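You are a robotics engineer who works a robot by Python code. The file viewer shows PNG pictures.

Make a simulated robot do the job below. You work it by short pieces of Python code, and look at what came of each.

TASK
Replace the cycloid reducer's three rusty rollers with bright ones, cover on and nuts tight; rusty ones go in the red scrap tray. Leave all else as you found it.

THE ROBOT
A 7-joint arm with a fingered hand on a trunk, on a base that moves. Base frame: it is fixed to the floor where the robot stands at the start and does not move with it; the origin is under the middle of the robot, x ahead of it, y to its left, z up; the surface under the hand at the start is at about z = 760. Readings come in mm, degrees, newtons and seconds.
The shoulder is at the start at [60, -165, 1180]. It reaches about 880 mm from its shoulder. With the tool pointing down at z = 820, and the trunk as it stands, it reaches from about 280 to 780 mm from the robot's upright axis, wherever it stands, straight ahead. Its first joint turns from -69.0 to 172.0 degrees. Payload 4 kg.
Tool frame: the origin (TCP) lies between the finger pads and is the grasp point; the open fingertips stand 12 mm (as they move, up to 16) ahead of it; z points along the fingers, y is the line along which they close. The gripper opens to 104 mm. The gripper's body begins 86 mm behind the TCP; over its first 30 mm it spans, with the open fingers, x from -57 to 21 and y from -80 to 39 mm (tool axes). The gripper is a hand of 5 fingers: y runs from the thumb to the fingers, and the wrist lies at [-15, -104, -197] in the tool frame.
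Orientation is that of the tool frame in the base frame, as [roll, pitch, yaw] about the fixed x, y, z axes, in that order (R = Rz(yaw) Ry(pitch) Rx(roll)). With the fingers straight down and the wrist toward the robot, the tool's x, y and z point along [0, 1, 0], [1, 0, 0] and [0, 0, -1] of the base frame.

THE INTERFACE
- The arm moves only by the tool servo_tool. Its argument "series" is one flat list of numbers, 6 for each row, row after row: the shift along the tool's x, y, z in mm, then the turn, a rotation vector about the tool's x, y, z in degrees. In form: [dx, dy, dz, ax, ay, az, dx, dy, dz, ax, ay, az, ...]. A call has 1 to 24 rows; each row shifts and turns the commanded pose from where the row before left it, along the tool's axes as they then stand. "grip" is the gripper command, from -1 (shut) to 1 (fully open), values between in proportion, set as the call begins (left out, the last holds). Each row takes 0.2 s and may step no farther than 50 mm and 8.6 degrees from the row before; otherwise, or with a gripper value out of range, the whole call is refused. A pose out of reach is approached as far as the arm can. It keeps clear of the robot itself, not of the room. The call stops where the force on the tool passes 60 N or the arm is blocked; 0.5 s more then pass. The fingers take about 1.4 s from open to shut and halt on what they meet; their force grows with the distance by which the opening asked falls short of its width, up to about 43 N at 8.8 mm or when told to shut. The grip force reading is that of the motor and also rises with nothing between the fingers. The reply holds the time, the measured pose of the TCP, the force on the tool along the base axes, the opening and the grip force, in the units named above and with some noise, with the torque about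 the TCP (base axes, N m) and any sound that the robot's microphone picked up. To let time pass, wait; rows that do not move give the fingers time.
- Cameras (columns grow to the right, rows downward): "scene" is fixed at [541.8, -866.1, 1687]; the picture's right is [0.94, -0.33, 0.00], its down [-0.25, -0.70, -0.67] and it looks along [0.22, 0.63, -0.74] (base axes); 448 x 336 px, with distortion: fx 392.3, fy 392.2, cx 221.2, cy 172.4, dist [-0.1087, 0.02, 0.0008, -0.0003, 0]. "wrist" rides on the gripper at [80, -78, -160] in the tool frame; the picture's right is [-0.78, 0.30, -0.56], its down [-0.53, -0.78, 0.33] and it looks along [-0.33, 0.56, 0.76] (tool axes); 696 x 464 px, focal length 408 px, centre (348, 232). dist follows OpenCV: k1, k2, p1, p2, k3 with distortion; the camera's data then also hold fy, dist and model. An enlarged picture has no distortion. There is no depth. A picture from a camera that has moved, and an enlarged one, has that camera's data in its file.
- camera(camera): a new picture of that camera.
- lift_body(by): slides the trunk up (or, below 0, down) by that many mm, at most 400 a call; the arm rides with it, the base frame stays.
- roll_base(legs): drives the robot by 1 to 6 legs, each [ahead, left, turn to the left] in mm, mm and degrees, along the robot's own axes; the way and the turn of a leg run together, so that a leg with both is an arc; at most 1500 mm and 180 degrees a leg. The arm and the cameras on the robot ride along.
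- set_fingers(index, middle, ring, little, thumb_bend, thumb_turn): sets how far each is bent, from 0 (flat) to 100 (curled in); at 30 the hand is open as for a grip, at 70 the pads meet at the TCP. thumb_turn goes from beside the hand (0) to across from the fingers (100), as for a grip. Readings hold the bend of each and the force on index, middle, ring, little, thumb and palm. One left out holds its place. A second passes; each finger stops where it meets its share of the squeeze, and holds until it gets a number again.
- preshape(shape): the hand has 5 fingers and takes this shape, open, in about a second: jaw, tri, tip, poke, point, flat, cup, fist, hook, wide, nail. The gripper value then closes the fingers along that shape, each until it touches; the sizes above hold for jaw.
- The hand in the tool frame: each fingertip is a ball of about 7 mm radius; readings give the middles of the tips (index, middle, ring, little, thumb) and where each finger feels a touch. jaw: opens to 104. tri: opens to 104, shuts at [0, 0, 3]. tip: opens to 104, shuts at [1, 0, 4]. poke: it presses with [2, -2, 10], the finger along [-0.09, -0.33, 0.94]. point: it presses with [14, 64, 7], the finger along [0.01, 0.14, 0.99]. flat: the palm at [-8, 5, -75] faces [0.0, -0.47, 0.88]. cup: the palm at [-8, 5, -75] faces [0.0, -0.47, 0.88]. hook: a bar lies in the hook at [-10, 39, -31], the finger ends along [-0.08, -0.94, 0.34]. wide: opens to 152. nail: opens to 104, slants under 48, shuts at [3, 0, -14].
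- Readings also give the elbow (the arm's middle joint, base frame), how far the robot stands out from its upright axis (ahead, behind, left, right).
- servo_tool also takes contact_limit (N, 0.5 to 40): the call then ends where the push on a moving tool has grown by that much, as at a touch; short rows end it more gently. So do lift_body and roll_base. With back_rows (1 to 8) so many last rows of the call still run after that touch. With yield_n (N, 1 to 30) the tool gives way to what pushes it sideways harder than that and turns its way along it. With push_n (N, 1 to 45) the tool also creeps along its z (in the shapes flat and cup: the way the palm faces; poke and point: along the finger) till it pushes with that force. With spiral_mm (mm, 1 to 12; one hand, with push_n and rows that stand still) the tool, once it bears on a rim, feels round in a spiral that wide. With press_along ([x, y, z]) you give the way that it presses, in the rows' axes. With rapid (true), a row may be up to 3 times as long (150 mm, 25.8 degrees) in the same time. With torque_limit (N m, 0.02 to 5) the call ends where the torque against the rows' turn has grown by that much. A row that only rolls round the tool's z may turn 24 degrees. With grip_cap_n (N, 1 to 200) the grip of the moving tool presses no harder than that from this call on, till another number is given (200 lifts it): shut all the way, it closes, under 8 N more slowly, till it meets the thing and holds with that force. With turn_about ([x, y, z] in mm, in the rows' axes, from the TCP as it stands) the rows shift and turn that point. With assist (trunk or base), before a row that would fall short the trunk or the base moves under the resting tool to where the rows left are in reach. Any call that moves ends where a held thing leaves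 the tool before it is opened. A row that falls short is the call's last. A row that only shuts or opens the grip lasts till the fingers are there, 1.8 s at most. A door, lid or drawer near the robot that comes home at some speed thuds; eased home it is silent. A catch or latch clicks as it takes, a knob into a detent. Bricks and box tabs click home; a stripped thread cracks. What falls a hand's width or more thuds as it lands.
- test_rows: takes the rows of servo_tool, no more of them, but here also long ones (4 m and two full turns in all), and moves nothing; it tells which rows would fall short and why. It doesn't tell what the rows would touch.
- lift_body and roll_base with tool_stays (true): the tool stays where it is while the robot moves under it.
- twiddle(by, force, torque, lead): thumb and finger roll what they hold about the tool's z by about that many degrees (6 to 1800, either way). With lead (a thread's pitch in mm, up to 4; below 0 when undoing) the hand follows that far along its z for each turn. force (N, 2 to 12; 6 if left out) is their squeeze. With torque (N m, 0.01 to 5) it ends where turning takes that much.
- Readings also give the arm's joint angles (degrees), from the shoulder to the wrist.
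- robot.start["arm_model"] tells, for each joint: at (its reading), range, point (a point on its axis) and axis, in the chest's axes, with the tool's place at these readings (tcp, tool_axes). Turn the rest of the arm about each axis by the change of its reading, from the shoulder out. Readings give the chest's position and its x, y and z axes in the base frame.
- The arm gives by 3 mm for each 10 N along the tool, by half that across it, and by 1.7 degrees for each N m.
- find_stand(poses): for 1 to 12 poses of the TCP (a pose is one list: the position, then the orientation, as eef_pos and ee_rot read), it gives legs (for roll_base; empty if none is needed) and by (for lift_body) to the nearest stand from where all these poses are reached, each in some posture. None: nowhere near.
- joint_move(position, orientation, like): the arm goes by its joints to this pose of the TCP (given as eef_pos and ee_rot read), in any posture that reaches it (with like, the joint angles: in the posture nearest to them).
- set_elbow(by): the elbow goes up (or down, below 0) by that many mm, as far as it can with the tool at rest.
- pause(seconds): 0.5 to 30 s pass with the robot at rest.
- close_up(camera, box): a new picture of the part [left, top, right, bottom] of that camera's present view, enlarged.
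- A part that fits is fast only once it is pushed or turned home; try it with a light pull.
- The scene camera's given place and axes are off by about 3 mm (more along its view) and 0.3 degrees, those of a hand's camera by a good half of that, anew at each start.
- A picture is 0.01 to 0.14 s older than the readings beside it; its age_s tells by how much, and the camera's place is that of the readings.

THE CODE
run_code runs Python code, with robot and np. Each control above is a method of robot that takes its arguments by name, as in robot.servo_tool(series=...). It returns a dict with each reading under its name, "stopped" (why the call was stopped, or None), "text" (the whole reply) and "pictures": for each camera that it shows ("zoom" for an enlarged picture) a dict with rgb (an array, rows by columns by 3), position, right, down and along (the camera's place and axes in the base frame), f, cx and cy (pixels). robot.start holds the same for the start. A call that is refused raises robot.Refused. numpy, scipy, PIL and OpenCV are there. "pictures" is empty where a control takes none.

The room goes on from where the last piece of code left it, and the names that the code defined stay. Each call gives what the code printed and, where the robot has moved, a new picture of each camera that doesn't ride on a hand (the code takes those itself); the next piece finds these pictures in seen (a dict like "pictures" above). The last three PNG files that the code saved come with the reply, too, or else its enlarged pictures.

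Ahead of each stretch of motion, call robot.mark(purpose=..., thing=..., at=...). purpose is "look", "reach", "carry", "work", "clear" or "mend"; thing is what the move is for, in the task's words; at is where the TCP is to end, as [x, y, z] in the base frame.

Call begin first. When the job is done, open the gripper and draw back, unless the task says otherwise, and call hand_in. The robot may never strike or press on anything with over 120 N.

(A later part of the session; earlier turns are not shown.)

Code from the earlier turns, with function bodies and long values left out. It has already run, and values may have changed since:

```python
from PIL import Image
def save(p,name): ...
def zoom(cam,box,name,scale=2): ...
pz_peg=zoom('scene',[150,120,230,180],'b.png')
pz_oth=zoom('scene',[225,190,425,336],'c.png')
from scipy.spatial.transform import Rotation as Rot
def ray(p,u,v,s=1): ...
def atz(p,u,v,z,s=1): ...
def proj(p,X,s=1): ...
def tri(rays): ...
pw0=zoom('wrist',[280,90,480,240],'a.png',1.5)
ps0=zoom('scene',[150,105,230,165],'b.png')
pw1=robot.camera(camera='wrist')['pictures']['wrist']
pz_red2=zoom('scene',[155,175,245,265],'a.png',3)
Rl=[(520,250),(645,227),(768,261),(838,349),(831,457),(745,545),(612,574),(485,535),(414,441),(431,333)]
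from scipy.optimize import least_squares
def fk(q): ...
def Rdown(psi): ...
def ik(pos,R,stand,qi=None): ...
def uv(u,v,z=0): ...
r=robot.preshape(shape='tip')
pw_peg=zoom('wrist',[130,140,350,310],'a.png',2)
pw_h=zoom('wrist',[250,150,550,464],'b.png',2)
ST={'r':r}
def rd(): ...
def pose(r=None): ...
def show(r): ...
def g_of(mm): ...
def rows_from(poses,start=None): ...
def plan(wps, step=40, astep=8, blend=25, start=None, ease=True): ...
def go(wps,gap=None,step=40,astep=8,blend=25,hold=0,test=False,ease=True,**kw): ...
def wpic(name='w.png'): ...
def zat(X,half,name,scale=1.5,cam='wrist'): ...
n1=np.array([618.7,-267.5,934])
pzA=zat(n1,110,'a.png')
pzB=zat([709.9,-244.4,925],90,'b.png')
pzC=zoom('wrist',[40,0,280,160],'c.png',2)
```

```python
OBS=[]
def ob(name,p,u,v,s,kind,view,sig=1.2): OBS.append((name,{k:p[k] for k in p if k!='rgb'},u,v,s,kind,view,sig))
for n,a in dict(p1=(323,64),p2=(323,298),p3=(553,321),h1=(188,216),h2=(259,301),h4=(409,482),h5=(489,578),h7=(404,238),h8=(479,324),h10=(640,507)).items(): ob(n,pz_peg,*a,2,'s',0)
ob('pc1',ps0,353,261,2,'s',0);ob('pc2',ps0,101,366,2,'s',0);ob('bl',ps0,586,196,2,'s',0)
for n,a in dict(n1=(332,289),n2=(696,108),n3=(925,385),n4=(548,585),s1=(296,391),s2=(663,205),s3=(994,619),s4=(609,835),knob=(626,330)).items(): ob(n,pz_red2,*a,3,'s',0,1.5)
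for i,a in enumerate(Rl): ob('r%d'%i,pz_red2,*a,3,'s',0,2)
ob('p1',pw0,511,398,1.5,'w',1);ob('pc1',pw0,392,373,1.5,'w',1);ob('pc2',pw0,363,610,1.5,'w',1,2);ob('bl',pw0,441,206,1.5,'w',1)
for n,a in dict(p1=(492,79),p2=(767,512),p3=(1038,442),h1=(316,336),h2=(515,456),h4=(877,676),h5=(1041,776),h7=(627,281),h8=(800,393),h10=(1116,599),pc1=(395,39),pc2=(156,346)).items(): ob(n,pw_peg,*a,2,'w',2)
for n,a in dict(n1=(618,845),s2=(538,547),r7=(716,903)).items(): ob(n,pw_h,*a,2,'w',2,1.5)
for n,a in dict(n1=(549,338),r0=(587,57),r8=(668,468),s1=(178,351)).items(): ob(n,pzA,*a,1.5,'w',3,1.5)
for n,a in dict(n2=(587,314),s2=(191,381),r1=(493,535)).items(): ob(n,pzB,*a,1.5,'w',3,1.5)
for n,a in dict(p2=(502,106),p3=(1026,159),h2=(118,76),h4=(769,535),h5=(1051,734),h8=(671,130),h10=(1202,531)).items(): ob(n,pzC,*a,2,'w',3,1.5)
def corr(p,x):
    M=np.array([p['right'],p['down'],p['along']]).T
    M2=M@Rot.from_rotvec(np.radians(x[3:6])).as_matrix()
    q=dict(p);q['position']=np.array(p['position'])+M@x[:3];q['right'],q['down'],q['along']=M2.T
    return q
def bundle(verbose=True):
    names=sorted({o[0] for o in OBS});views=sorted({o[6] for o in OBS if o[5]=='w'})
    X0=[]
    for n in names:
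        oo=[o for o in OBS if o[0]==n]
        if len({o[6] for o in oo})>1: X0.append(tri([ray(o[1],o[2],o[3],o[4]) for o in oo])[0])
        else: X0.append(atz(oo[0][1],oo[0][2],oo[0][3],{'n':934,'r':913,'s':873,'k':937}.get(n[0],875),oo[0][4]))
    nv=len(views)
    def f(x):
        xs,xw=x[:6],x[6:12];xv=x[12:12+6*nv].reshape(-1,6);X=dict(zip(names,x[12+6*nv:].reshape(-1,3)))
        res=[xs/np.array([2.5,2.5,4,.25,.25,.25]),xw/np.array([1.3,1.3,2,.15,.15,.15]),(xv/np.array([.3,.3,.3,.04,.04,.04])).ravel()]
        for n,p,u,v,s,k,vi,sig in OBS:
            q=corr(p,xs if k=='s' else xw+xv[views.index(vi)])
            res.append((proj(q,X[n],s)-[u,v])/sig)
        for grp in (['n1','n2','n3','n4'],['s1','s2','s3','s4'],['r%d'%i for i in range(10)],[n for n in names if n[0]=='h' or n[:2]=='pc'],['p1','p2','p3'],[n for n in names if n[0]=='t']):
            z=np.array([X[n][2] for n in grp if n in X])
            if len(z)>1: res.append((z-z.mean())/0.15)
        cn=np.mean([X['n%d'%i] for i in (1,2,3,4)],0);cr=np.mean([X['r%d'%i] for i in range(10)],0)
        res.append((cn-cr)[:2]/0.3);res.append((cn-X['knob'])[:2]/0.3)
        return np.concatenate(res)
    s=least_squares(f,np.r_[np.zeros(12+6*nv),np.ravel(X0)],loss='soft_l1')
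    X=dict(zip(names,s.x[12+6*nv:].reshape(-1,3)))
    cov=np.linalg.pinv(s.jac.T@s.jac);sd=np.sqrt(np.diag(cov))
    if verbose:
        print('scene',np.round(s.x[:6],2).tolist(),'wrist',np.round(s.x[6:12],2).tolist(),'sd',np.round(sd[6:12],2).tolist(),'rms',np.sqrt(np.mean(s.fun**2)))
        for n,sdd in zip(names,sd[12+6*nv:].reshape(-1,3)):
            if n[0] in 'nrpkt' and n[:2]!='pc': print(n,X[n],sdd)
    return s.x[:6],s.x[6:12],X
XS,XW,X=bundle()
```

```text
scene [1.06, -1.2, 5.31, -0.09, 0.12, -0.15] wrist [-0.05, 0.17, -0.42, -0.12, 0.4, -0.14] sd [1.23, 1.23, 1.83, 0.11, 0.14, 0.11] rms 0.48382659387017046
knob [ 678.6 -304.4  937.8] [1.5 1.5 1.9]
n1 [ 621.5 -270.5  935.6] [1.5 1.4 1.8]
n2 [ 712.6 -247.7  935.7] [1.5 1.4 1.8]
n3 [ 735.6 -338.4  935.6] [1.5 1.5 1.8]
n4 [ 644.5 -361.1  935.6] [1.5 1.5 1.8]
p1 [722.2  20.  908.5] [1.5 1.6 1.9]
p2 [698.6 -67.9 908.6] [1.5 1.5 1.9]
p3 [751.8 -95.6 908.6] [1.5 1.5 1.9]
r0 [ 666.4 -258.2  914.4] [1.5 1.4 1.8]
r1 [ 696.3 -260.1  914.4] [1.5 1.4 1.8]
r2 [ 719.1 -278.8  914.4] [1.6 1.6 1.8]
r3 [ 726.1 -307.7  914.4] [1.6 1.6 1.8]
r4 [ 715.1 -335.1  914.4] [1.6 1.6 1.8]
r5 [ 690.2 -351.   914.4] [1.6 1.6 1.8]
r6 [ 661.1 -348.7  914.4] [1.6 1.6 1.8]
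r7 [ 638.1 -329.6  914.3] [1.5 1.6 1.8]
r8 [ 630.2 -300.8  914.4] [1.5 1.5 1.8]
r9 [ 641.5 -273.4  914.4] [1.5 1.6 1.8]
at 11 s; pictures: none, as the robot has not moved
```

```python
from PIL import ImageDraw
def cw(p): return corr(p,XW)
def overlay(p,name,circs=(),balls=(),pts=(),scale=2,c=True):
    q=cw(p) if c else p
    im=Image.fromarray(p['rgb']);im=im.resize((int(im.width*scale),int(im.height*scale)),Image.LANCZOS);d=ImageDraw.Draw(im)
    for Xc,rad in circs:
        for t in np.linspace(0,2*np.pi,48,endpoint=False):
            u,v=proj(q,np.array(Xc)+rad*np.array([np.cos(t),np.sin(t),0]),scale);d.ellipse([u-1,v-1,u+1,v+1],fill=(255,0,255))
    for Xc,rad in balls:
        a=np.array(Xc)-q['position'];a/=np.linalg.norm(a);e1=np.cross(a,[0,0,1]);e1/=np.linalg.norm(e1);e2=np.cross(a,e1)
        for t in np.linspace(0,2*np.pi,48,endpoint=False):
            u,v=proj(q,np.array(Xc)+rad*(e1*np.cos(t)+e2*np.sin(t)),scale);d.ellipse([u-1,v-1,u+1,v+1],fill=(0,255,255))
    for Xc in pts:
        u,v=proj(q,Xc,scale);d.line([u-6,v,u+6,v],fill=(255,0,0));d.line([u,v-6,u,v+6],fill=(255,0,0))
    im.save(name)
def tips(r=None):
    r=r or rd();p,R=pose(r);return [p+R@np.array(r['fingertips'][i]) for i in (0,4)]
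pz=zoom('wrist',[215,220,455,420],'x.png',1)
overlay(pz,'a.png',circs=[(X['n1'],12),(X['n1']-[0,0,11],12),(X['n1'],3.2)],balls=[(t,7) for t in tips()])
```

```text
at 11 s; pictures: x.png, a.png
```

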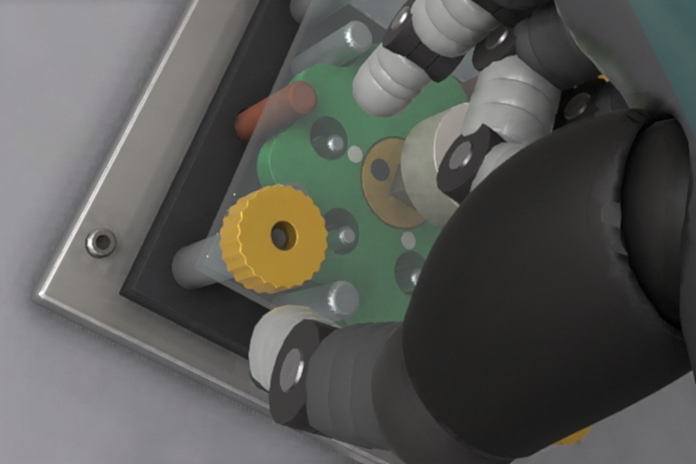

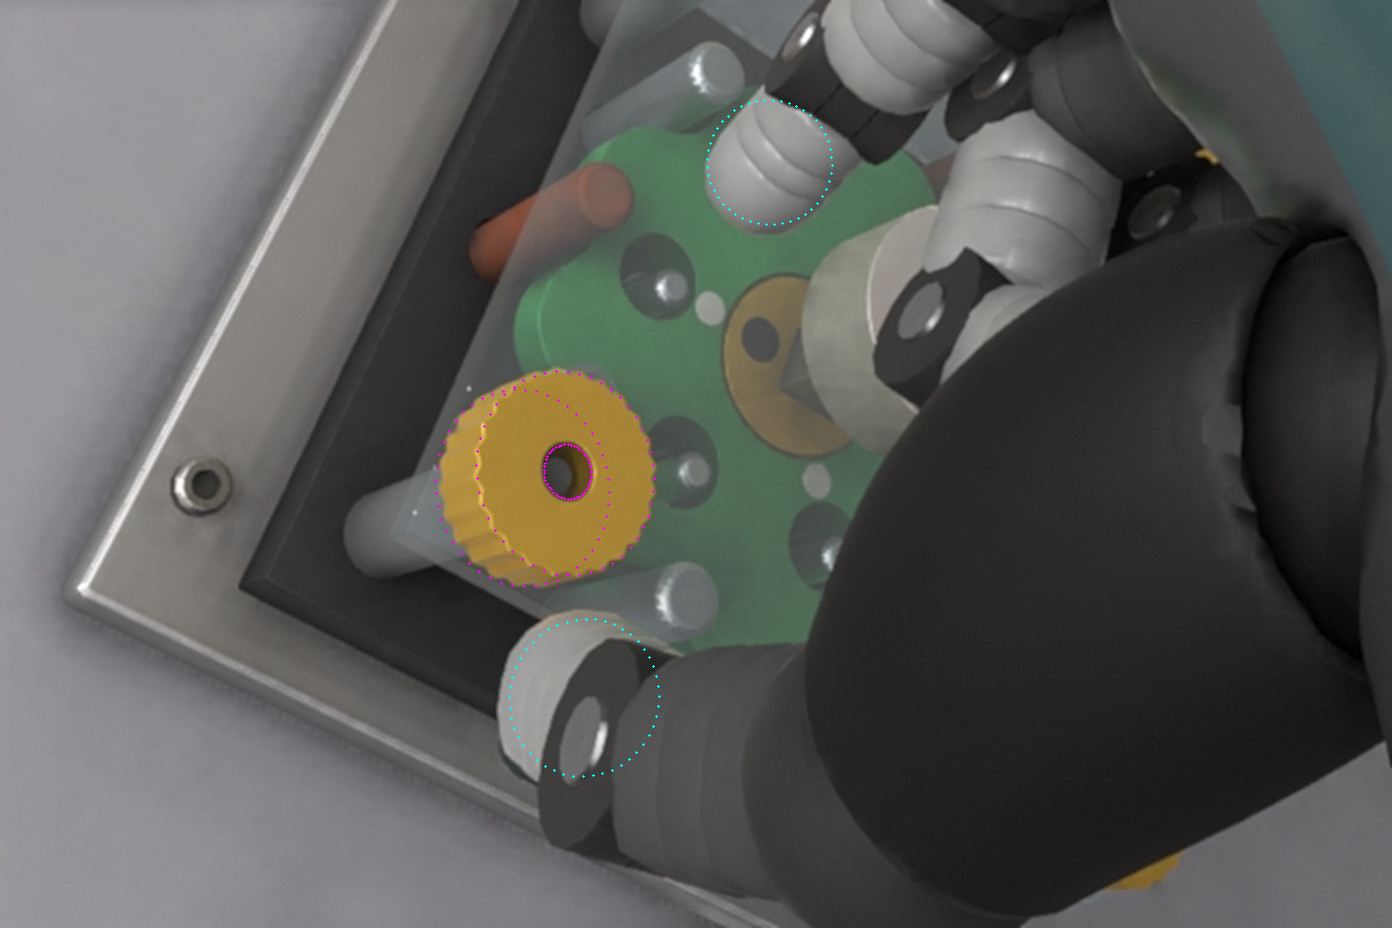

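```python
n1=X['n1'].copy()
robot.mark(purpose='reach',thing='cover nut',at=[n1[0],n1[1],937])
go([([n1[0],n1[1],955],14),([n1[0],n1[1],941],14)],gap=40,step=20,blend=8)
p,R=pose()
rows=rows_from([(np.array([n1[0],n1[1],z]),Rdown(14)) for z in (939.5,938,937,936,935,934)])+[0,0,-0.8,0,0,0]
r=show(robot.servo_tool(series=rows,contact_limit=2,back_rows=1))
pz=zat(n1,80,'x.png');overlay(pz,'a.png',circs=[(X['n1'],12),(X['n1']-[0,0,10],12),(X['n1'],3.2)],balls=[(t,7) for t in tips()])
import os;os.remove('x.png')
```

```text
t 12.4 pos [619.7, -270.2, 940.6] rot [-180.0, -0.1, 104.1] F [-0.4, 0.1, 0.1] T [-0.01, 0.05, -0.01] gap 41.8 gf 0.0 stop None
   tips [-0.1, 27.3, 4.6] [0.4, -27.0, 3.1] ff [0.0, 0.0, 0.1, 0.1, 0.0, 0.0] q [92.0, 42.3, -101.3, 136.4, -133.2, 86.3, -81.8]
   >> joints allow a turn about the tool's z of: [280.0, -60.0]
t 14.0 pos [620.4, -272.6, 934.7] rot [-180.0, -0.1, 104.1] F [0.2, 0.8, 0.7] T [0.02, 0.05, -0.02] gap 42.3 gf 0.1 stop None
   tips [-0.1, 27.3, 4.6] [0.4, -27.0, 3.1] ff [0.0, 0.1, 0.0, 0.0, 0.0, 0.0] q [91.3, 42.7, -101.9, 136.1, -134.3, 85.7, -82.0]
   >> joints allow a turn about the tool's z of: [280.0, -60.0]
at 14 s; pictures: scene, a.png
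```

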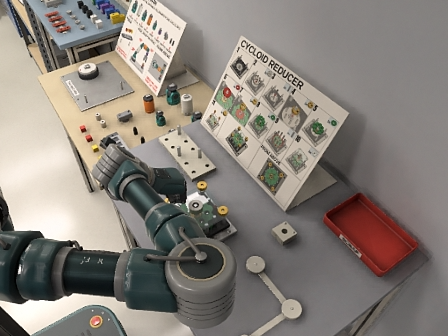

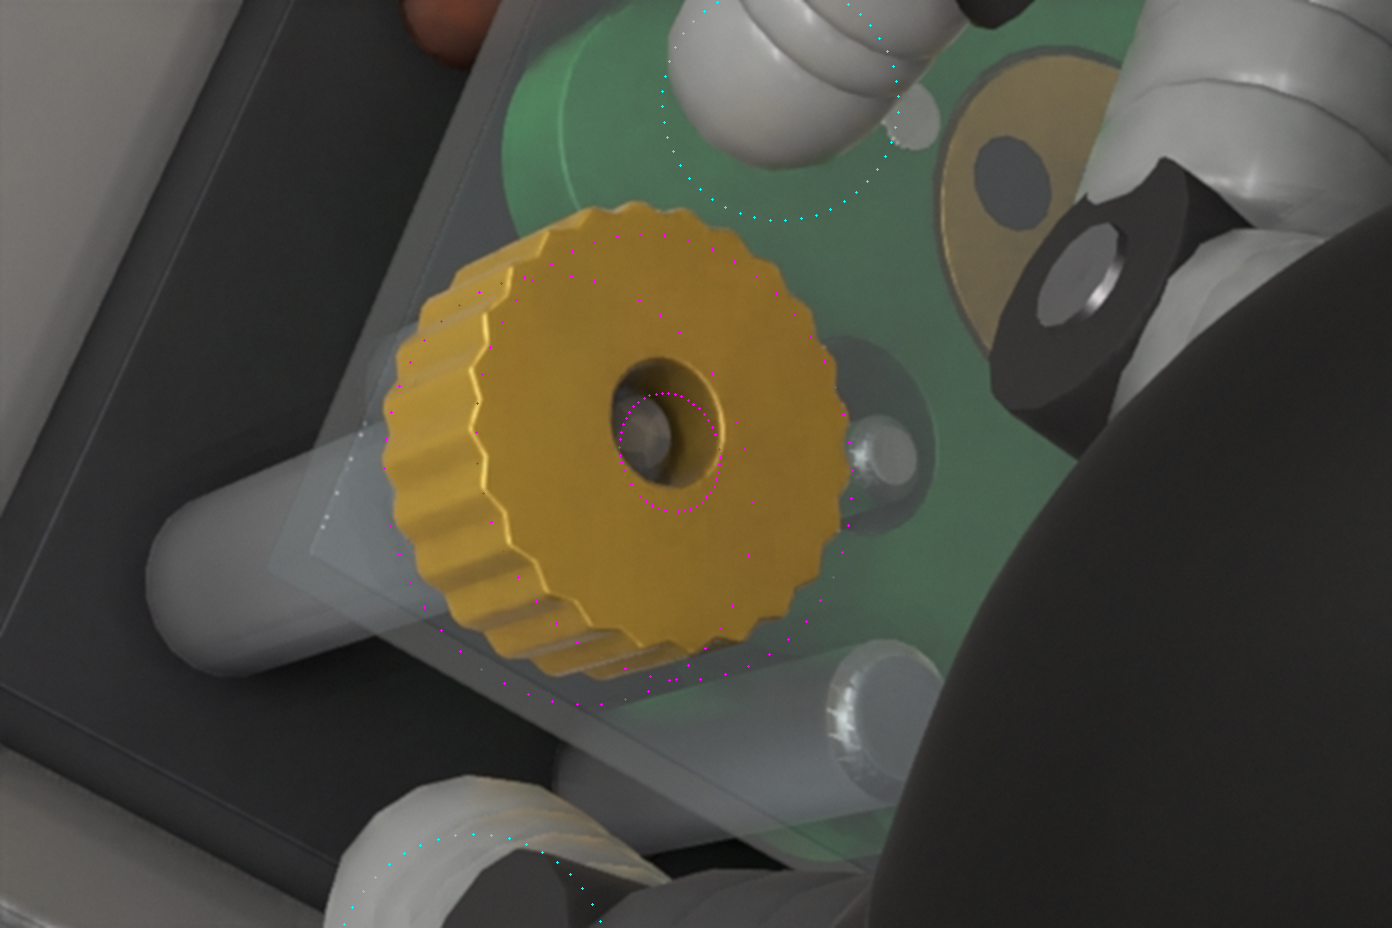

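```python
for i in range(6):
    r=robot.camera(camera='wrist');p=r['pictures']['wrist']
    print(r.get('time'),r.get('eef_pos'),r.get('ee_rot'),p['position'],np.round(p['along'],4).tolist(),r.get('robot x, y, heading'))
print(r['text'])
print(pz['position'],np.round(pz['along'],4).tolist())
r=show(robot.pause(seconds=0.5));print(r['text'])
```

```text
None None None [ 528.3 -212.4 1094.9] [0.6178, -0.1882, -0.7634] None
None None None [ 528.3 -212.4 1094.9] [0.6178, -0.1882, -0.7634] None
None None None [ 528.3 -212.4 1094.9] [0.6178, -0.1882, -0.7634] None
None None None [ 528.3 -212.4 1094.9] [0.6178, -0.1882, -0.7634] None
None None None [ 528.3 -212.4 1094.9] [0.6178, -0.1882, -0.7634] None
None None None [ 528.3 -212.4 1094.9] [0.6178, -0.1882, -0.7634] None
taken
[ 528.3 -212.4 1094.9] [0.6178, -0.1882, -0.7634]
t 14.5 pos [620.3, -272.5, 934.7] rot [-179.9, -0.1, 104.1] F [0.0, -0.2, -0.3] T [0.02, 0.01, 0.01] gap 42.3 gf 0.1 stop None
   tips [-0.1, 27.3, 4.6] [0.4, -27.0, 3.1] ff [0.1, 0.1, 0.0, 0.0, 0.0, 0.0] q [91.3, 42.7, -101.9, 136.1, -134.3, 85.7, -82.0]
   >> mean force: [0.3, -0.25, 0.03]
time: 14.5
eef_pos: [620.3, -272.5, 934.7]
ee_rot: [-179.9, -0.1, 104.1]
contact_force: [0.0, -0.2, -0.3]
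mean force: [0.3, -0.25, 0.03]
ft_torque: [0.02, 0.01, 0.01]
finger_gap: 42.3
grasp_force: 0.1
shape: tip
bend: [54.0, 93.0, 95.0, 96.0, 53.0, 100.0]
finger forces: [0.1, 0.1, 0.0, 0.0, 0.0, 0.0]
fingertips: [[-0.1, 27.3, 4.6], [-8.4, -3.9, -47.4], [-24.9, -6.7, -54.4], [-36.5, -7.4, -60.7], [0.4, -27.0, 3.1]]
joint angles: [91.3, 42.7, -101.9, 136.1, -134.3, 85.7, -82.0]
elbow: [603.4, -616.7, 1183.5]
trunk travel left (down, up): [-675.0, 235.0]
robot x, y, heading: [195.5, -328.4, 14.0]
stands out: [480.0, 240.0, 240.0, 453.0]
chest position: [196.3, -328.7, 1180.6]
chest axes: [[0.9695, 0.2449, -0.0023], [-0.2449, 0.9695, 0.0023], [0.0028, -0.0017, 1.0]]
at 15 s; pictures: scene
```

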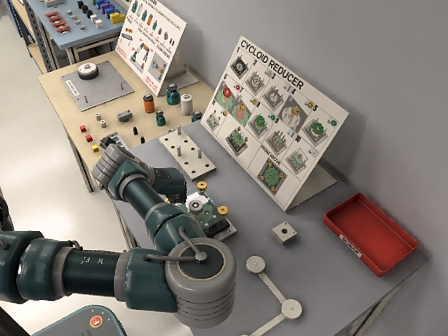

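```python
def camtool(p,r=None):
    t,R=pose(r);return R.T@(p['position']-t), np.round(R.T@p['along'],4).tolist(), np.round(R.T@p['right'],4).tolist()
p=wpic(None);print(p['position'],camtool(p))
print(camtool(robot.start['pictures']['scene']) if 0 else '',camtool(pw1,robot.start))
pz=zat(n1,80,'x.png');overlay(pz,'a.png',circs=[(X['n1'],12),(X['n1']-[0,0,10],12),(X['n1'],3.2)],balls=[(t,7) for t in tips()]);os.remove('x.png')
```

```text
[ 528.3 -212.4 1095. ] (array([  81. ,  -74.9, -160. ]), [-0.3343, 0.5547, 0.762], [-0.7762, 0.2966, -0.5564])
 (array([  78.6,  -75.4, -159.7]), [-0.3335, 0.5556, 0.7617], [-0.7762, 0.2967, -0.5563])
at 15 s; pictures: a.png
```

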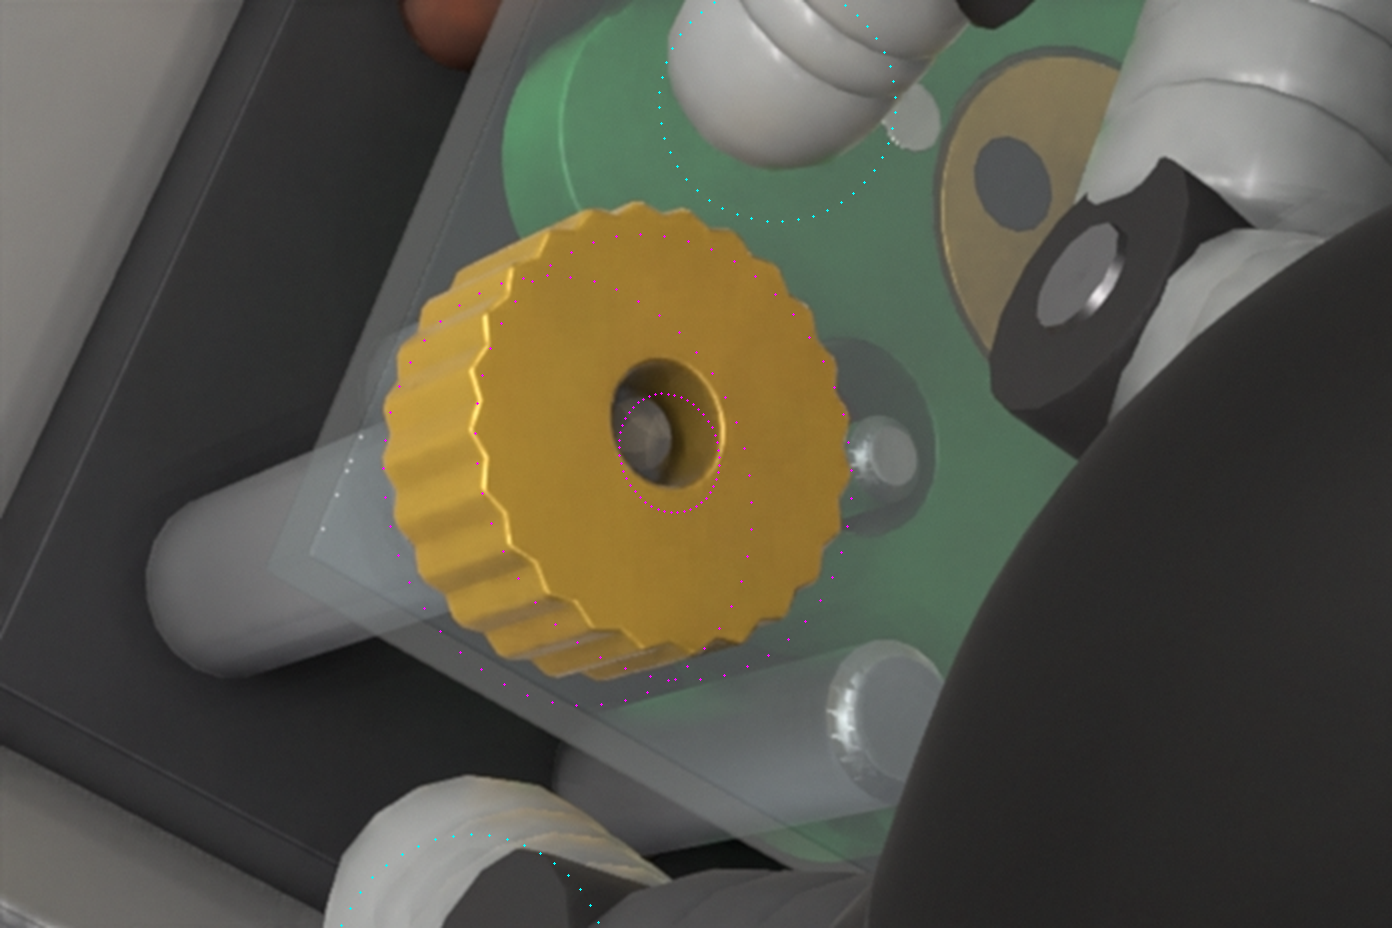

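```python
r2={'eef_pos':[591.8,-112.2,1104.5],'ee_rot':[-180,-0.1,104.0]};r3={'eef_pos':[618.9,-265.3,975.3],'ee_rot':[-180,-0.1,104.0]}
print(camtool(pw_peg,r2));print(camtool(pzA,r3))
CT_pos=np.array([79.6,-78.1,-160.4]);al=np.array([-0.3335,0.5554,0.7618]);ri=np.array([-0.7762,0.2967,-0.5563])
al/=np.linalg.norm(al);ri-=al*(ri@al);ri/=np.linalg.norm(ri);dn=np.cross(al,ri)
def fixcam(p,r=None):
    t,R=pose(r);q=dict(p);q['position']=t+R@CT_pos;q['right'],q['down'],q['along']=R@ri,R@dn,R@al;return q
q=fixcam(pz)
for z in (933,935.6,938):
    Xn=atz(cw(q),667,422,z,2);t,R=pose();print(Xn,R.T@(Xn-t), np.linalg.norm(atz(cw(q),640,203,z,2)-atz(cw(q),690,654,z,2)))
Xn=atz(cw(q),667,422,935.6,2)
overlay(q,'a.png',circs=[(Xn,12),(Xn-[0,0,10],12),(Xn,3.3)],balls=[(tips()[0],7),(tips()[1],8)])
a,b,_=fk(np.array(rd()['joint angles']));Rc=np.array(rd()['chest axes']).T;print('fk',Rc@a+rd()['chest position'])
```

```text
(array([  80.8,  -77.9, -158.8]), [-0.332, 0.5551, 0.7626], [-0.7762, 0.2985, -0.5553])
(array([  79.6,  -78.4, -160.5]), [-0.3315, 0.5546, 0.7631], [-0.7769, 0.2985, -0.5544])
[ 621.8 -272.4  933. ] [-0.3  1.5  1.7] 24.883502843341866
[ 620.2 -271.5  935.6] [ 1.   0.2 -0.9] 24.48565244959037
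[ 618.8 -270.6  938. ] [ 2.2 -1.  -3.3] 24.118405932281345
fk [ 618.2 -271.5  936.3]
at 15 s; pictures: a.png
```

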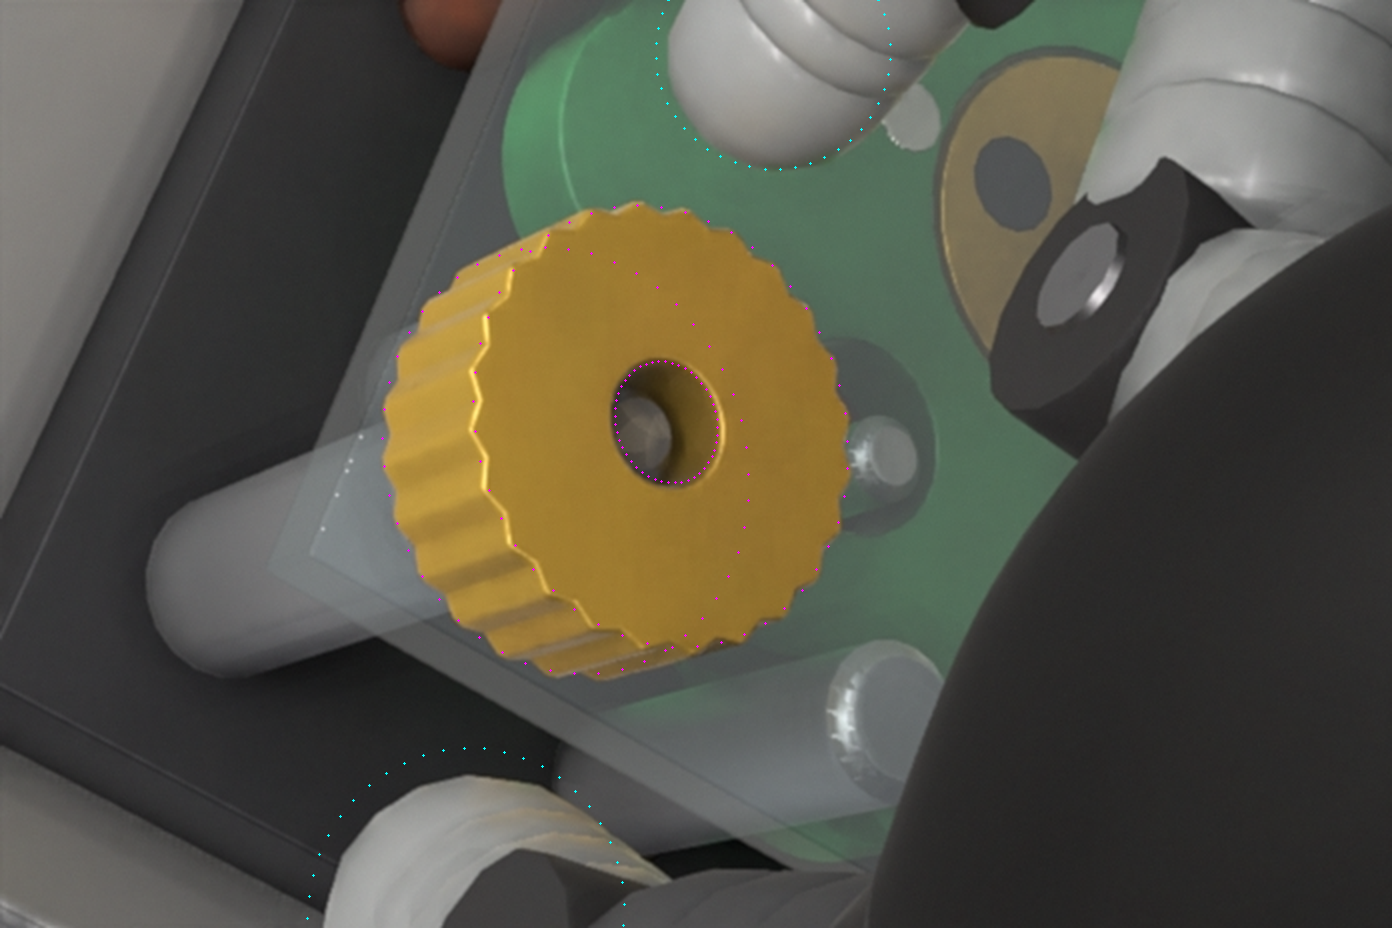

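```python
robot.mark(purpose='work',thing='cover nut',at=[620.3,-272,936])
pz_before=fixcam(pz)
r=show(robot.twiddle(by=-360,force=10,lead=-1.0))
pz=zat(n1,80,'a.png',2);pz_after=fixcam(pz)
```

```text
t 48.4 pos [621.7, -271.3, 936.1] rot [179.9, 0.1, 104.5] F [-0.1, -0.3, -0.1] T [0.01, -0.02, -0.01] gap 30.7 gf 0.1 stop None
   tips [0.2, 23.3, 4.2] [-0.2, -22.7, 3.4] ff [0.0, 0.0, 0.1, 0.0, 0.0, 0.1] q [103.8, 39.5, -114.6, 136.1, -131.9, 78.3, -75.1]
   >> mean force: [0.27, 0.42, -0.11]
   >> fingers rolled: -360.0
   >> strokes: 3
at 48 s; pictures: scene, a.png
```

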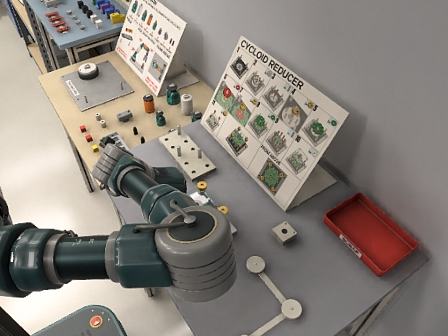

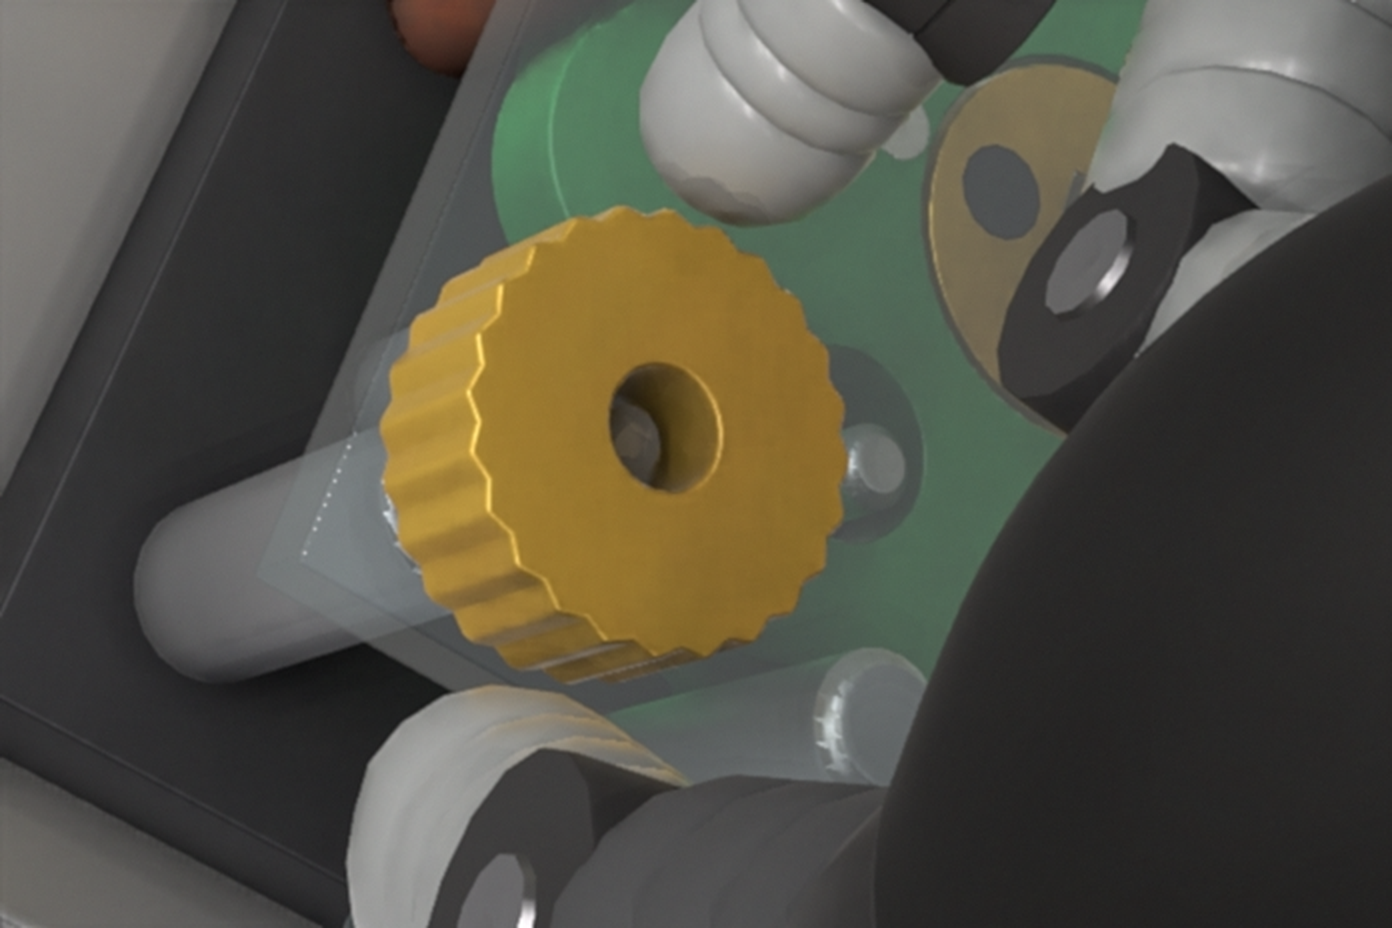

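```python
r=show(robot.twiddle(by=-1800,force=8,lead=-1.0))
pz=zat(n1,80,'a.png',2)
```

```text
t 122.2 pos [621.3, -271.7, 940.3] rot [-180.0, 0.4, 144.3] F [-1.0, -0.1, 0.6] T [0.01, 0.0, 0.01] gap 25.5 gf 0.2 stop None
   tips [0.4, 20.8, 3.6] [-0.5, -21.1, 2.7] ff [0.1, 0.0, 0.1, 0.0, 0.1, 0.0] q [108.8, 51.1, -120.1, 132.8, -124.1, 45.6, -123.7]
   >> mean force: [0.6, 0.25, -0.09]
   >> fingers rolled: -940.0
   >> strokes: 6
at 122 s; pictures: scene, a.png
```

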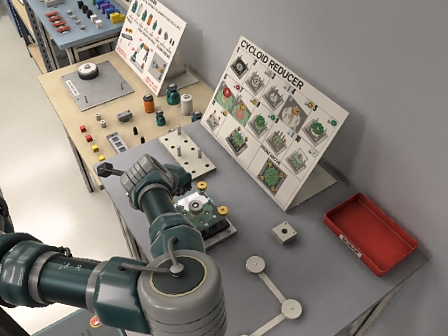

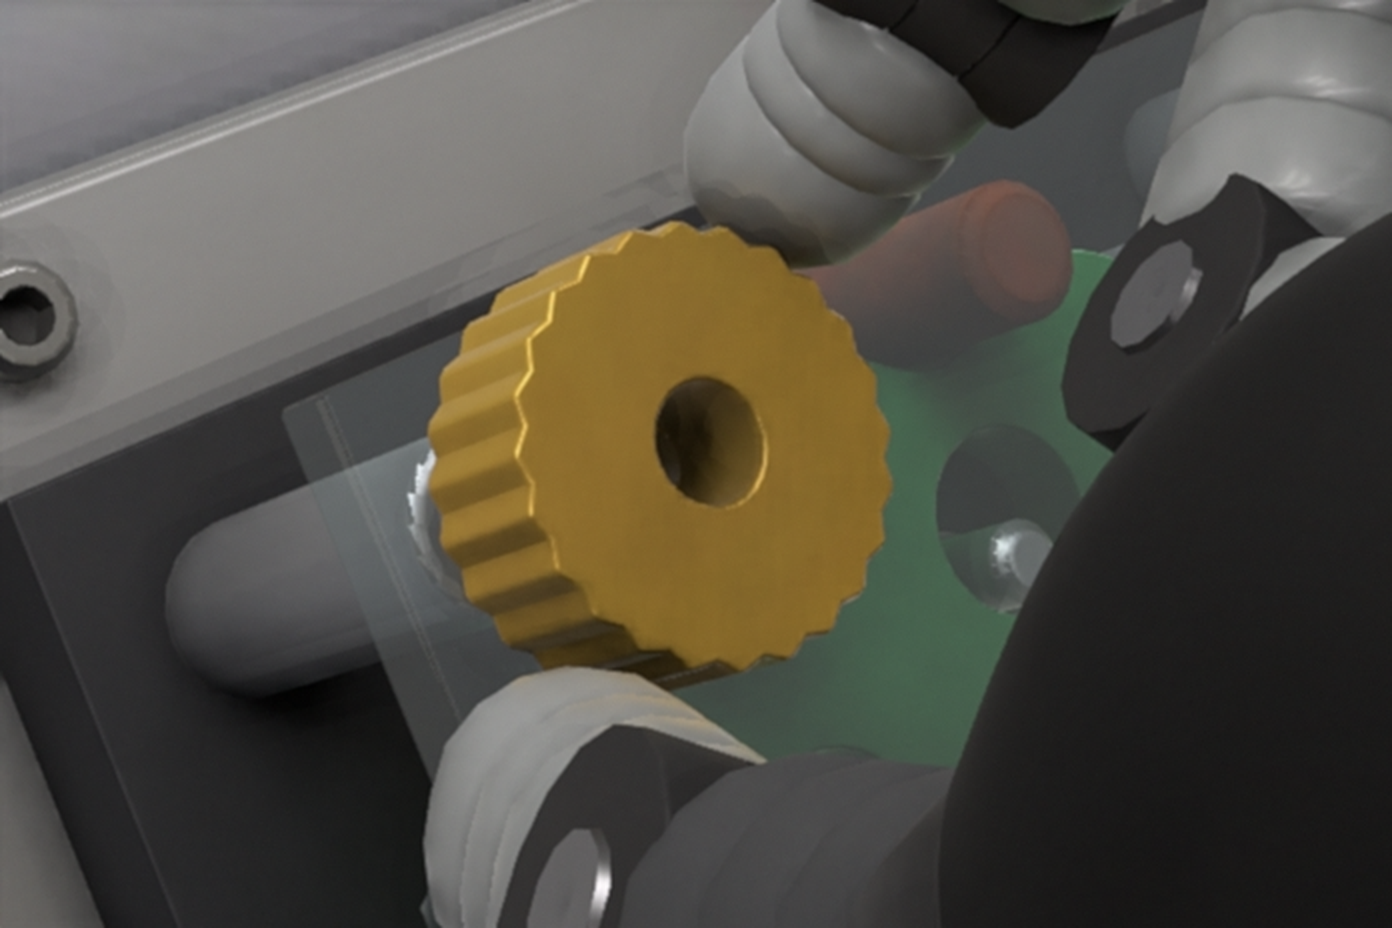

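```python
print(r['text']);print([k for k in r])
pw=wpic()
```

```text
time: 122.2
eef_pos: [621.3, -271.7, 940.3]
ee_rot: [-180.0, 0.4, 144.3]
contact_force: [-1.0, -0.1, 0.6]
mean force: [0.6, 0.25, -0.09]
ft_torque: [0.01, 0.0, 0.01]
finger_gap: 25.5
grasp_force: 0.2
shape: tip
bend: [59.0, 94.0, 95.0, 96.0, 60.0, 100.0]
finger forces: [0.1, 0.0, 0.1, 0.0, 0.1, 0.0]
fingertips: [[0.4, 20.8, 3.6], [-9.2, -4.1, -49.2], [-25.3, -5.7, -56.0], [-35.3, -8.1, -62.2], [-0.5, -21.1, 2.7]]
joint angles: [108.8, 51.1, -120.1, 132.8, -124.1, 45.6, -123.7]
elbow: [566.9, -662.8, 1244.2]
trunk travel left (down, up): [-675.0, 235.0]
robot x, y, heading: [195.5, -328.4, 14.0]
stands out: [487.0, 240.0, 240.0, 496.0]
chest position: [196.2, -329.1, 1180.6]
chest axes: [[0.9695, 0.2449, -0.0022], [-0.2449, 0.9695, 0.0026], [0.0027, -0.002, 1.0]]
fingers rolled: -940.0
strokes: 6
['stopped', 'text', 'time', 'eef_pos', 'ee_rot', 'contact_force', 'mean force', 'ft_torque', 'finger_gap', 'grasp_force', 'shape', 'bend', 'finger forces', 'fingertips', 'joint angles', 'elbow', 'trunk travel left (down, up)', 'robot x, y, heading', 'stands out', 'chest position', 'chest axes', 'fingers rolled', 'strokes', 'pictures']
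at 122 s; pictures: w.png
```

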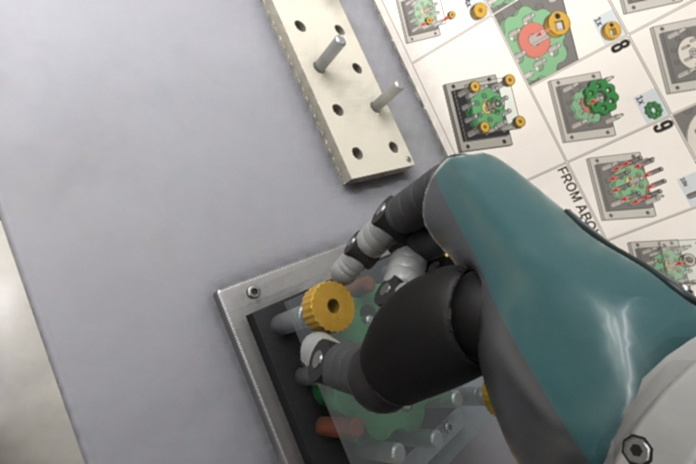

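```python
q=cw(fixcam(pz));t,R=pose()
Xn=atz(q,711,441,935.6+3.6,2);print(Xn,R.T@(Xn-t))
r=show(robot.twiddle(by=-1080,force=8,lead=-1.0))
pz=zat(n1,80,'a.png',2)
```

```text
[ 620.6 -271.6  939.2] [ 0.6 -0.3  1.1]
t 139.7 pos [621.9, -268.5, 946.2] rot [-179.9, 0.5, 144.3] F [0.0, -0.1, 0.4] T [0.0, -0.03, 0.02] gap 17.6 gf 8.3 stop it has come off its thread and is still held
   tips [-0.3, 14.7, 3.1] [0.3, -17.0, 2.7] ff [7.1, 0.0, 0.0, 0.0, 7.2, 0.0] q [109.5, 50.9, -119.5, 132.8, -122.5, 46.1, -124.3]
   >> touch: [[1.0, 10.3, 4.3], -, -, -, [-1.3, -11.1, 2.7]]
   >> fingers rolled: -180.0
   >> strokes: 2
   >> stopped: it has come off its thread and is still held
at 140 s; pictures: scene, a.png
```

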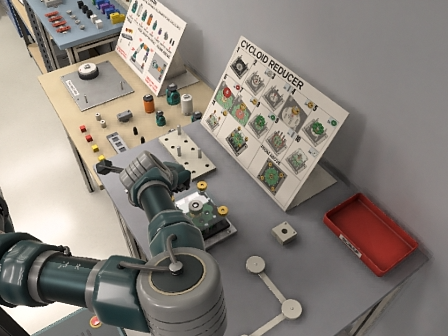

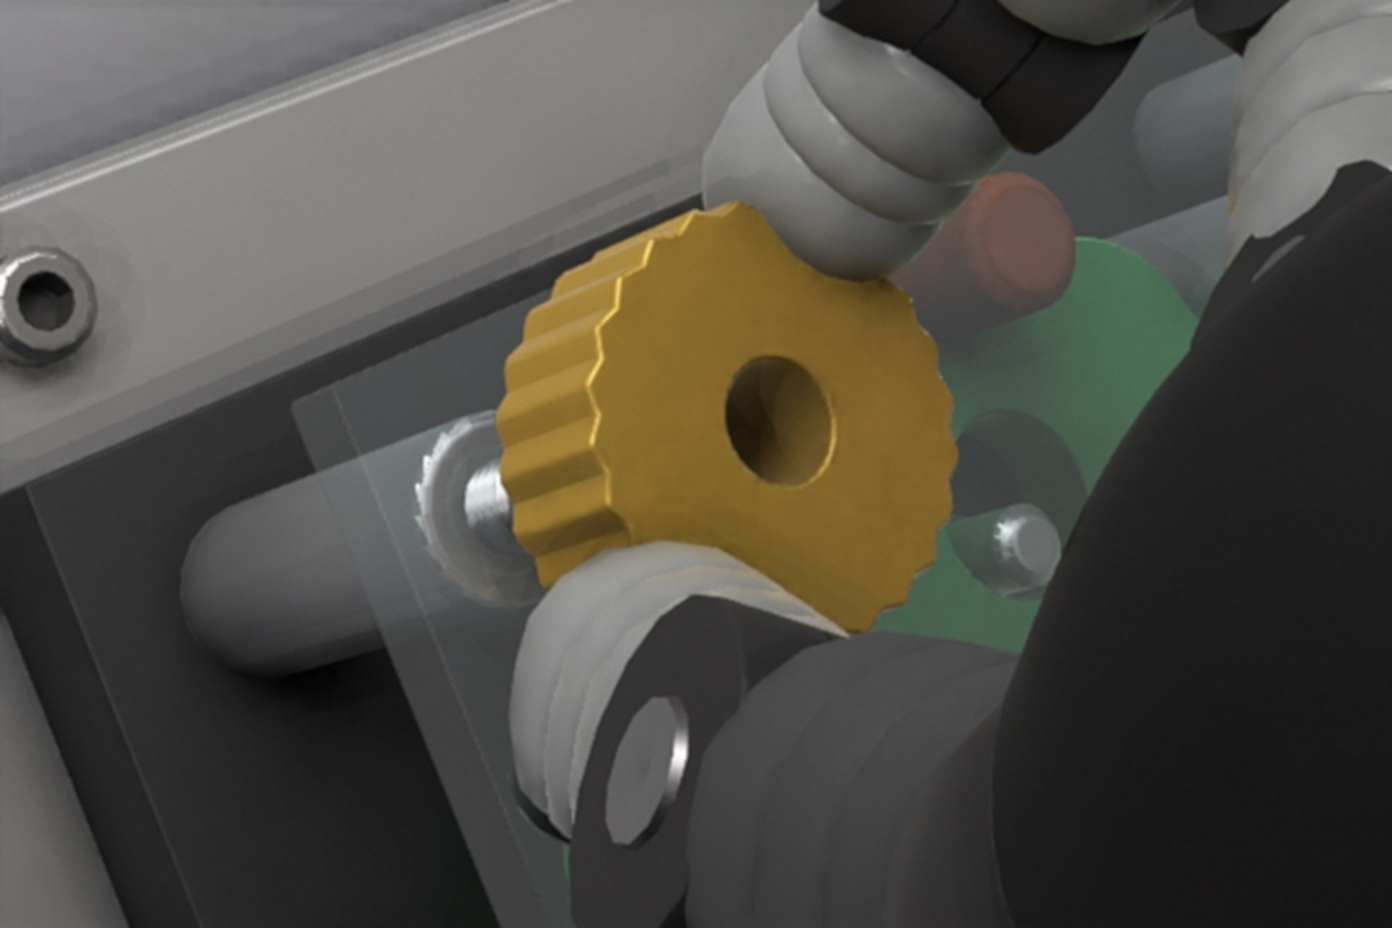

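```python
qprev=q
q=cw(fixcam(pz));t,R=pose()
print(X['s1'],X['r0'])
print('prev',atz(qprev,24,315,X['s1'][2],2),atz(qprev,1024,246,X['r0'][2],2))
print('now eef',atz(q,45,300,X['s1'][2],2),atz(q,1026,235,X['r0'][2],2))
print('now cam',atz(cw(pz),45,300,X['s1'][2],2),atz(cw(pz),1026,235,X['r0'][2],2),camtool(pz))
def circ_fit(q,pts,rad,s=2,z0=940):
    # level circle of known radius through the picture points
    def f(x): return [np.linalg.norm(atz(q,u,v,x[2],s)[:2]-x[:2])-rad for u,v in pts]
    c=np.mean([atz(q,u,v,z0,s) for u,v in pts],0)
    so=least_squares(f,c);return so.x,np.abs(so.fun).max()
for rad in (12,12.25,12.5):
    c,e=circ_fit(q,[(738,202),(651,241),(617,279),(597,327),(590,384),(593,443),(609,500),(866,630),(903,607),(934,567),(951,515),(958,456),(952,399),(937,346)],rad);print(rad,c,R.T@(c-t),e,R.T@(atz(q,781,420,c[2],2)-t))
```

```text
[ 612.7 -248.   873.6] [ 666.4 -258.2  914.4]
prev [ 611.9 -249.3  873.6] [ 666.4 -259.2  914.4]
now eef [ 613.1 -247.7  873.6] [ 667.4 -257.7  914.4]
now cam [ 613.4 -248.3  873.6] [ 667.5 -258.1  914.4] (array([  78.8,  -77.7, -159.9]), [-0.333, 0.5543, 0.7628], [-0.7755, 0.2992, -0.5559])
12 [ 621.3 -270.5  946.8] [-0.7 -2.  -0.6] 0.23010807855898996 [-0.7 -1.9 -0.6]
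12.25 [ 623.6 -270.2  943.5] [-2.4 -0.4  2.8] 0.23490199216342056 [-2.4 -0.3  2.8]
12.5 [ 625.9 -269.9  940.1] [-4.   1.2  6.1] 0.23969590935340612 [-4.1  1.3  6.1]
at 140 s; pictures: none, as the robot has not moved
```

```python
CMD={'p':None,'R':None}
def sync(use_cam=True):
    t,R=pose()
    if use_cam:
        p=wpic(None);t2=p['position']-R@CT_pos;t=(t+t2)/2
    CMD['p'],CMD['R']=t,R
def cmd(): return CMD['p'].copy(),CMD['R'].copy()
def go(wps,gap=None,step=40,astep=8,blend=25,hold=0,test=False,ease=True,**kw):
    ps=plan(wps,step,astep,blend,start=cmd(),ease=ease)
    rows=rows_from(ps,cmd())+[0.0]*6*hold
    if test:
        print(len(rows)//6,robot.test_rows(series=rows[:144])['text'].split('fingertips')[0]);return
    if gap is not None: kw['grip']=g_of(gap)
    for i in range(0,len(rows),144):
        r=robot.servo_tool(series=rows[i:i+144],**kw)
        if r['stopped']: break
    show(r)
    if r['stopped']: sync()
    else: CMD['p'],CMD['R']=ps[-1]
    return r
def down(dist,limit=3,stepmm=2.0,**kw):
    n=int(np.ceil(dist/stepmm));rows=[0,0,dist/n,0,0,0]*n
    r=show(robot.servo_tool(series=rows,contact_limit=limit,**kw))
    if r['stopped']:
        CMD['p'][2]=r['eef_pos'][2]
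    else: CMD['p']=CMD['p']+CMD['R'][:,2]*dist
    return r
PARK=[uv(590,-320),uv(590,-280),uv(520,-320),uv(520,-280)]
def at(p,z): return np.array([p[0],p[1],z],float)
sync();print(cmd()[0],PARK)
robot.mark(purpose='carry',thing='cover nut',at=list(at(PARK[2],873)))
w=[(at(cmd()[0],968),None),(at(PARK[2],965),20),(at(PARK[2],884),14)]
go(w,test=True)
go(w,step=35,blend=15)
r=down(18,limit=3)
pz=zat(cmd()[0],80,'a.png',1.5)
```

```text
[ 622.3 -268.6  945.9] [array([ 649.9, -167.8,    0. ]), array([ 640.2, -128.9,    0. ]), array([ 582. , -184.7,    0. ]), array([ 572.3, -145.9,    0. ])]
8 every row is in reach

t 142.0 pos [580.1, -184.3, 884.3] rot [-179.9, 0.3, 104.2] F [-0.4, 0.0, 0.3] T [0.01, 0.01, -0.03] gap 26.0 gf 42.8 stop None
   tips [-1.4, 27.0, 3.1] [1.6, -1.1, -2.2] ff [29.8, 0.0, 0.0, 0.1, 29.8, 0.1] q [96.3, 17.9, -115.7, 127.8, -134.6, 84.0, -60.8]
   >> touch: [[-1.0, 24.4, 3.0], -, -, -, [0.9, 3.2, -0.9]]
   >> joints allow a turn about the tool's z of: [270.0, -70.0]
t 144.1 pos [582.9, -184.5, 873.4] rot [-180.0, 0.2, 104.3] F [0.0, 0.5, 0.6] T [-0.02, 0.0, 0.02] gap 26.0 gf 42.6 stop stopped in row 8: the force on the tool changed by as much as was asked; the commanded pose now lies on the row's line, as far along as the tool got
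   tips [-0.8, 23.9, 1.9] [4.5, -5.4, 0.0] ff [28.7, 0.1, 0.0, 0.0, 28.5, 0.0] q [95.2, 17.8, -116.8, 127.1, -136.2, 83.5, -60.6]
   >> touch: [[-0.3, 21.6, 1.8], -, -, -, [3.1, 0.5, -0.2]]
   >> joints allow a turn about the tool's z of: [280.0, -80.0]
   >> stopped in row 8: the force on the tool changed by as much as was asked; the commanded pose now lies on the row's line, as far along as the tool got
at 144 s; pictures: scene, a.png
```

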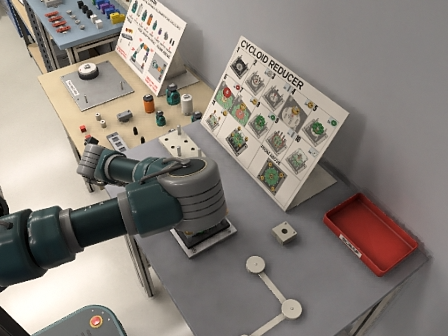

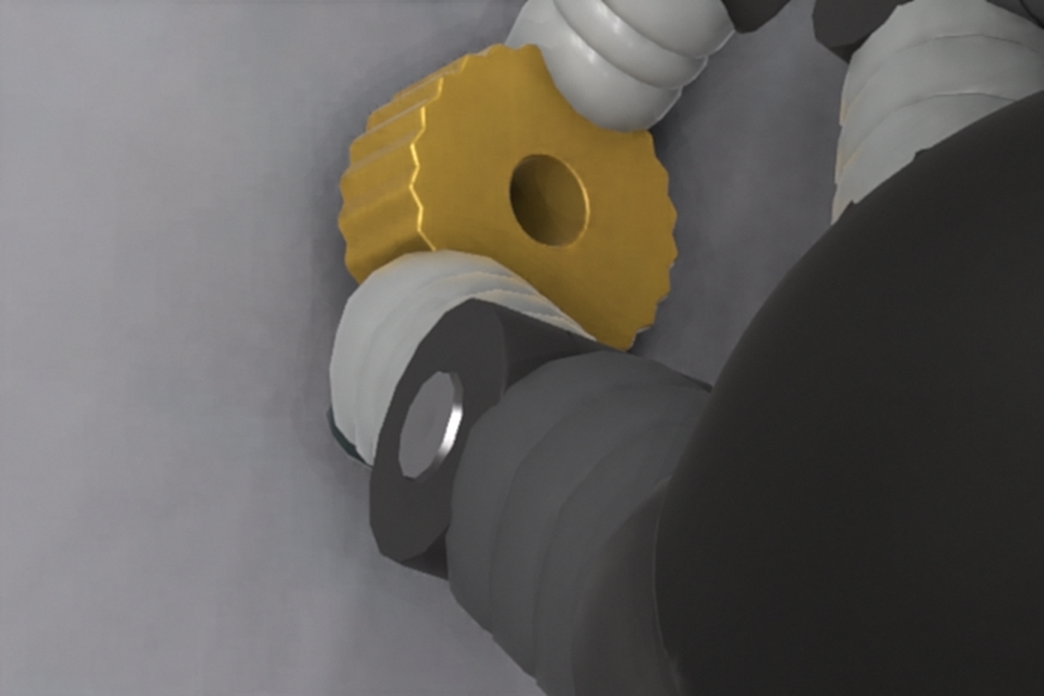

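```python
robot.mark(purpose='clear',thing='cover nut',at=list(at(PARK[2],900)))
r=show(robot.servo_tool(series=[0.]*18,grip_cap_n=6))
pz=zat(cmd()[0],80,'a.png',1.5)
```

```text
t 145.2 pos [580.9, -185.9, 875.9] rot [-180.0, 0.2, 104.3] F [-1.2, -1.3, 4.0] T [0.0, 0.01, 0.06] gap 16.0 gf 7.0 stop None
   tips [1.4, 13.5, 4.3] [-1.7, -18.1, 3.1] ff [7.6, 0.0, 0.0, 0.1, 8.6, 0.1] q [95.3, 17.8, -116.6, 127.2, -136.0, 83.6, -60.6]
   >> mean force: [0.46, 0.23, 3.08]
   >> touch: [[1.2, 9.1, 4.5], -, -, -, [-0.3, -13.0, 3.3]]
   >> joints allow a turn about the tool's z of: [280.0, -80.0]
at 145 s; pictures: scene, a.png
```

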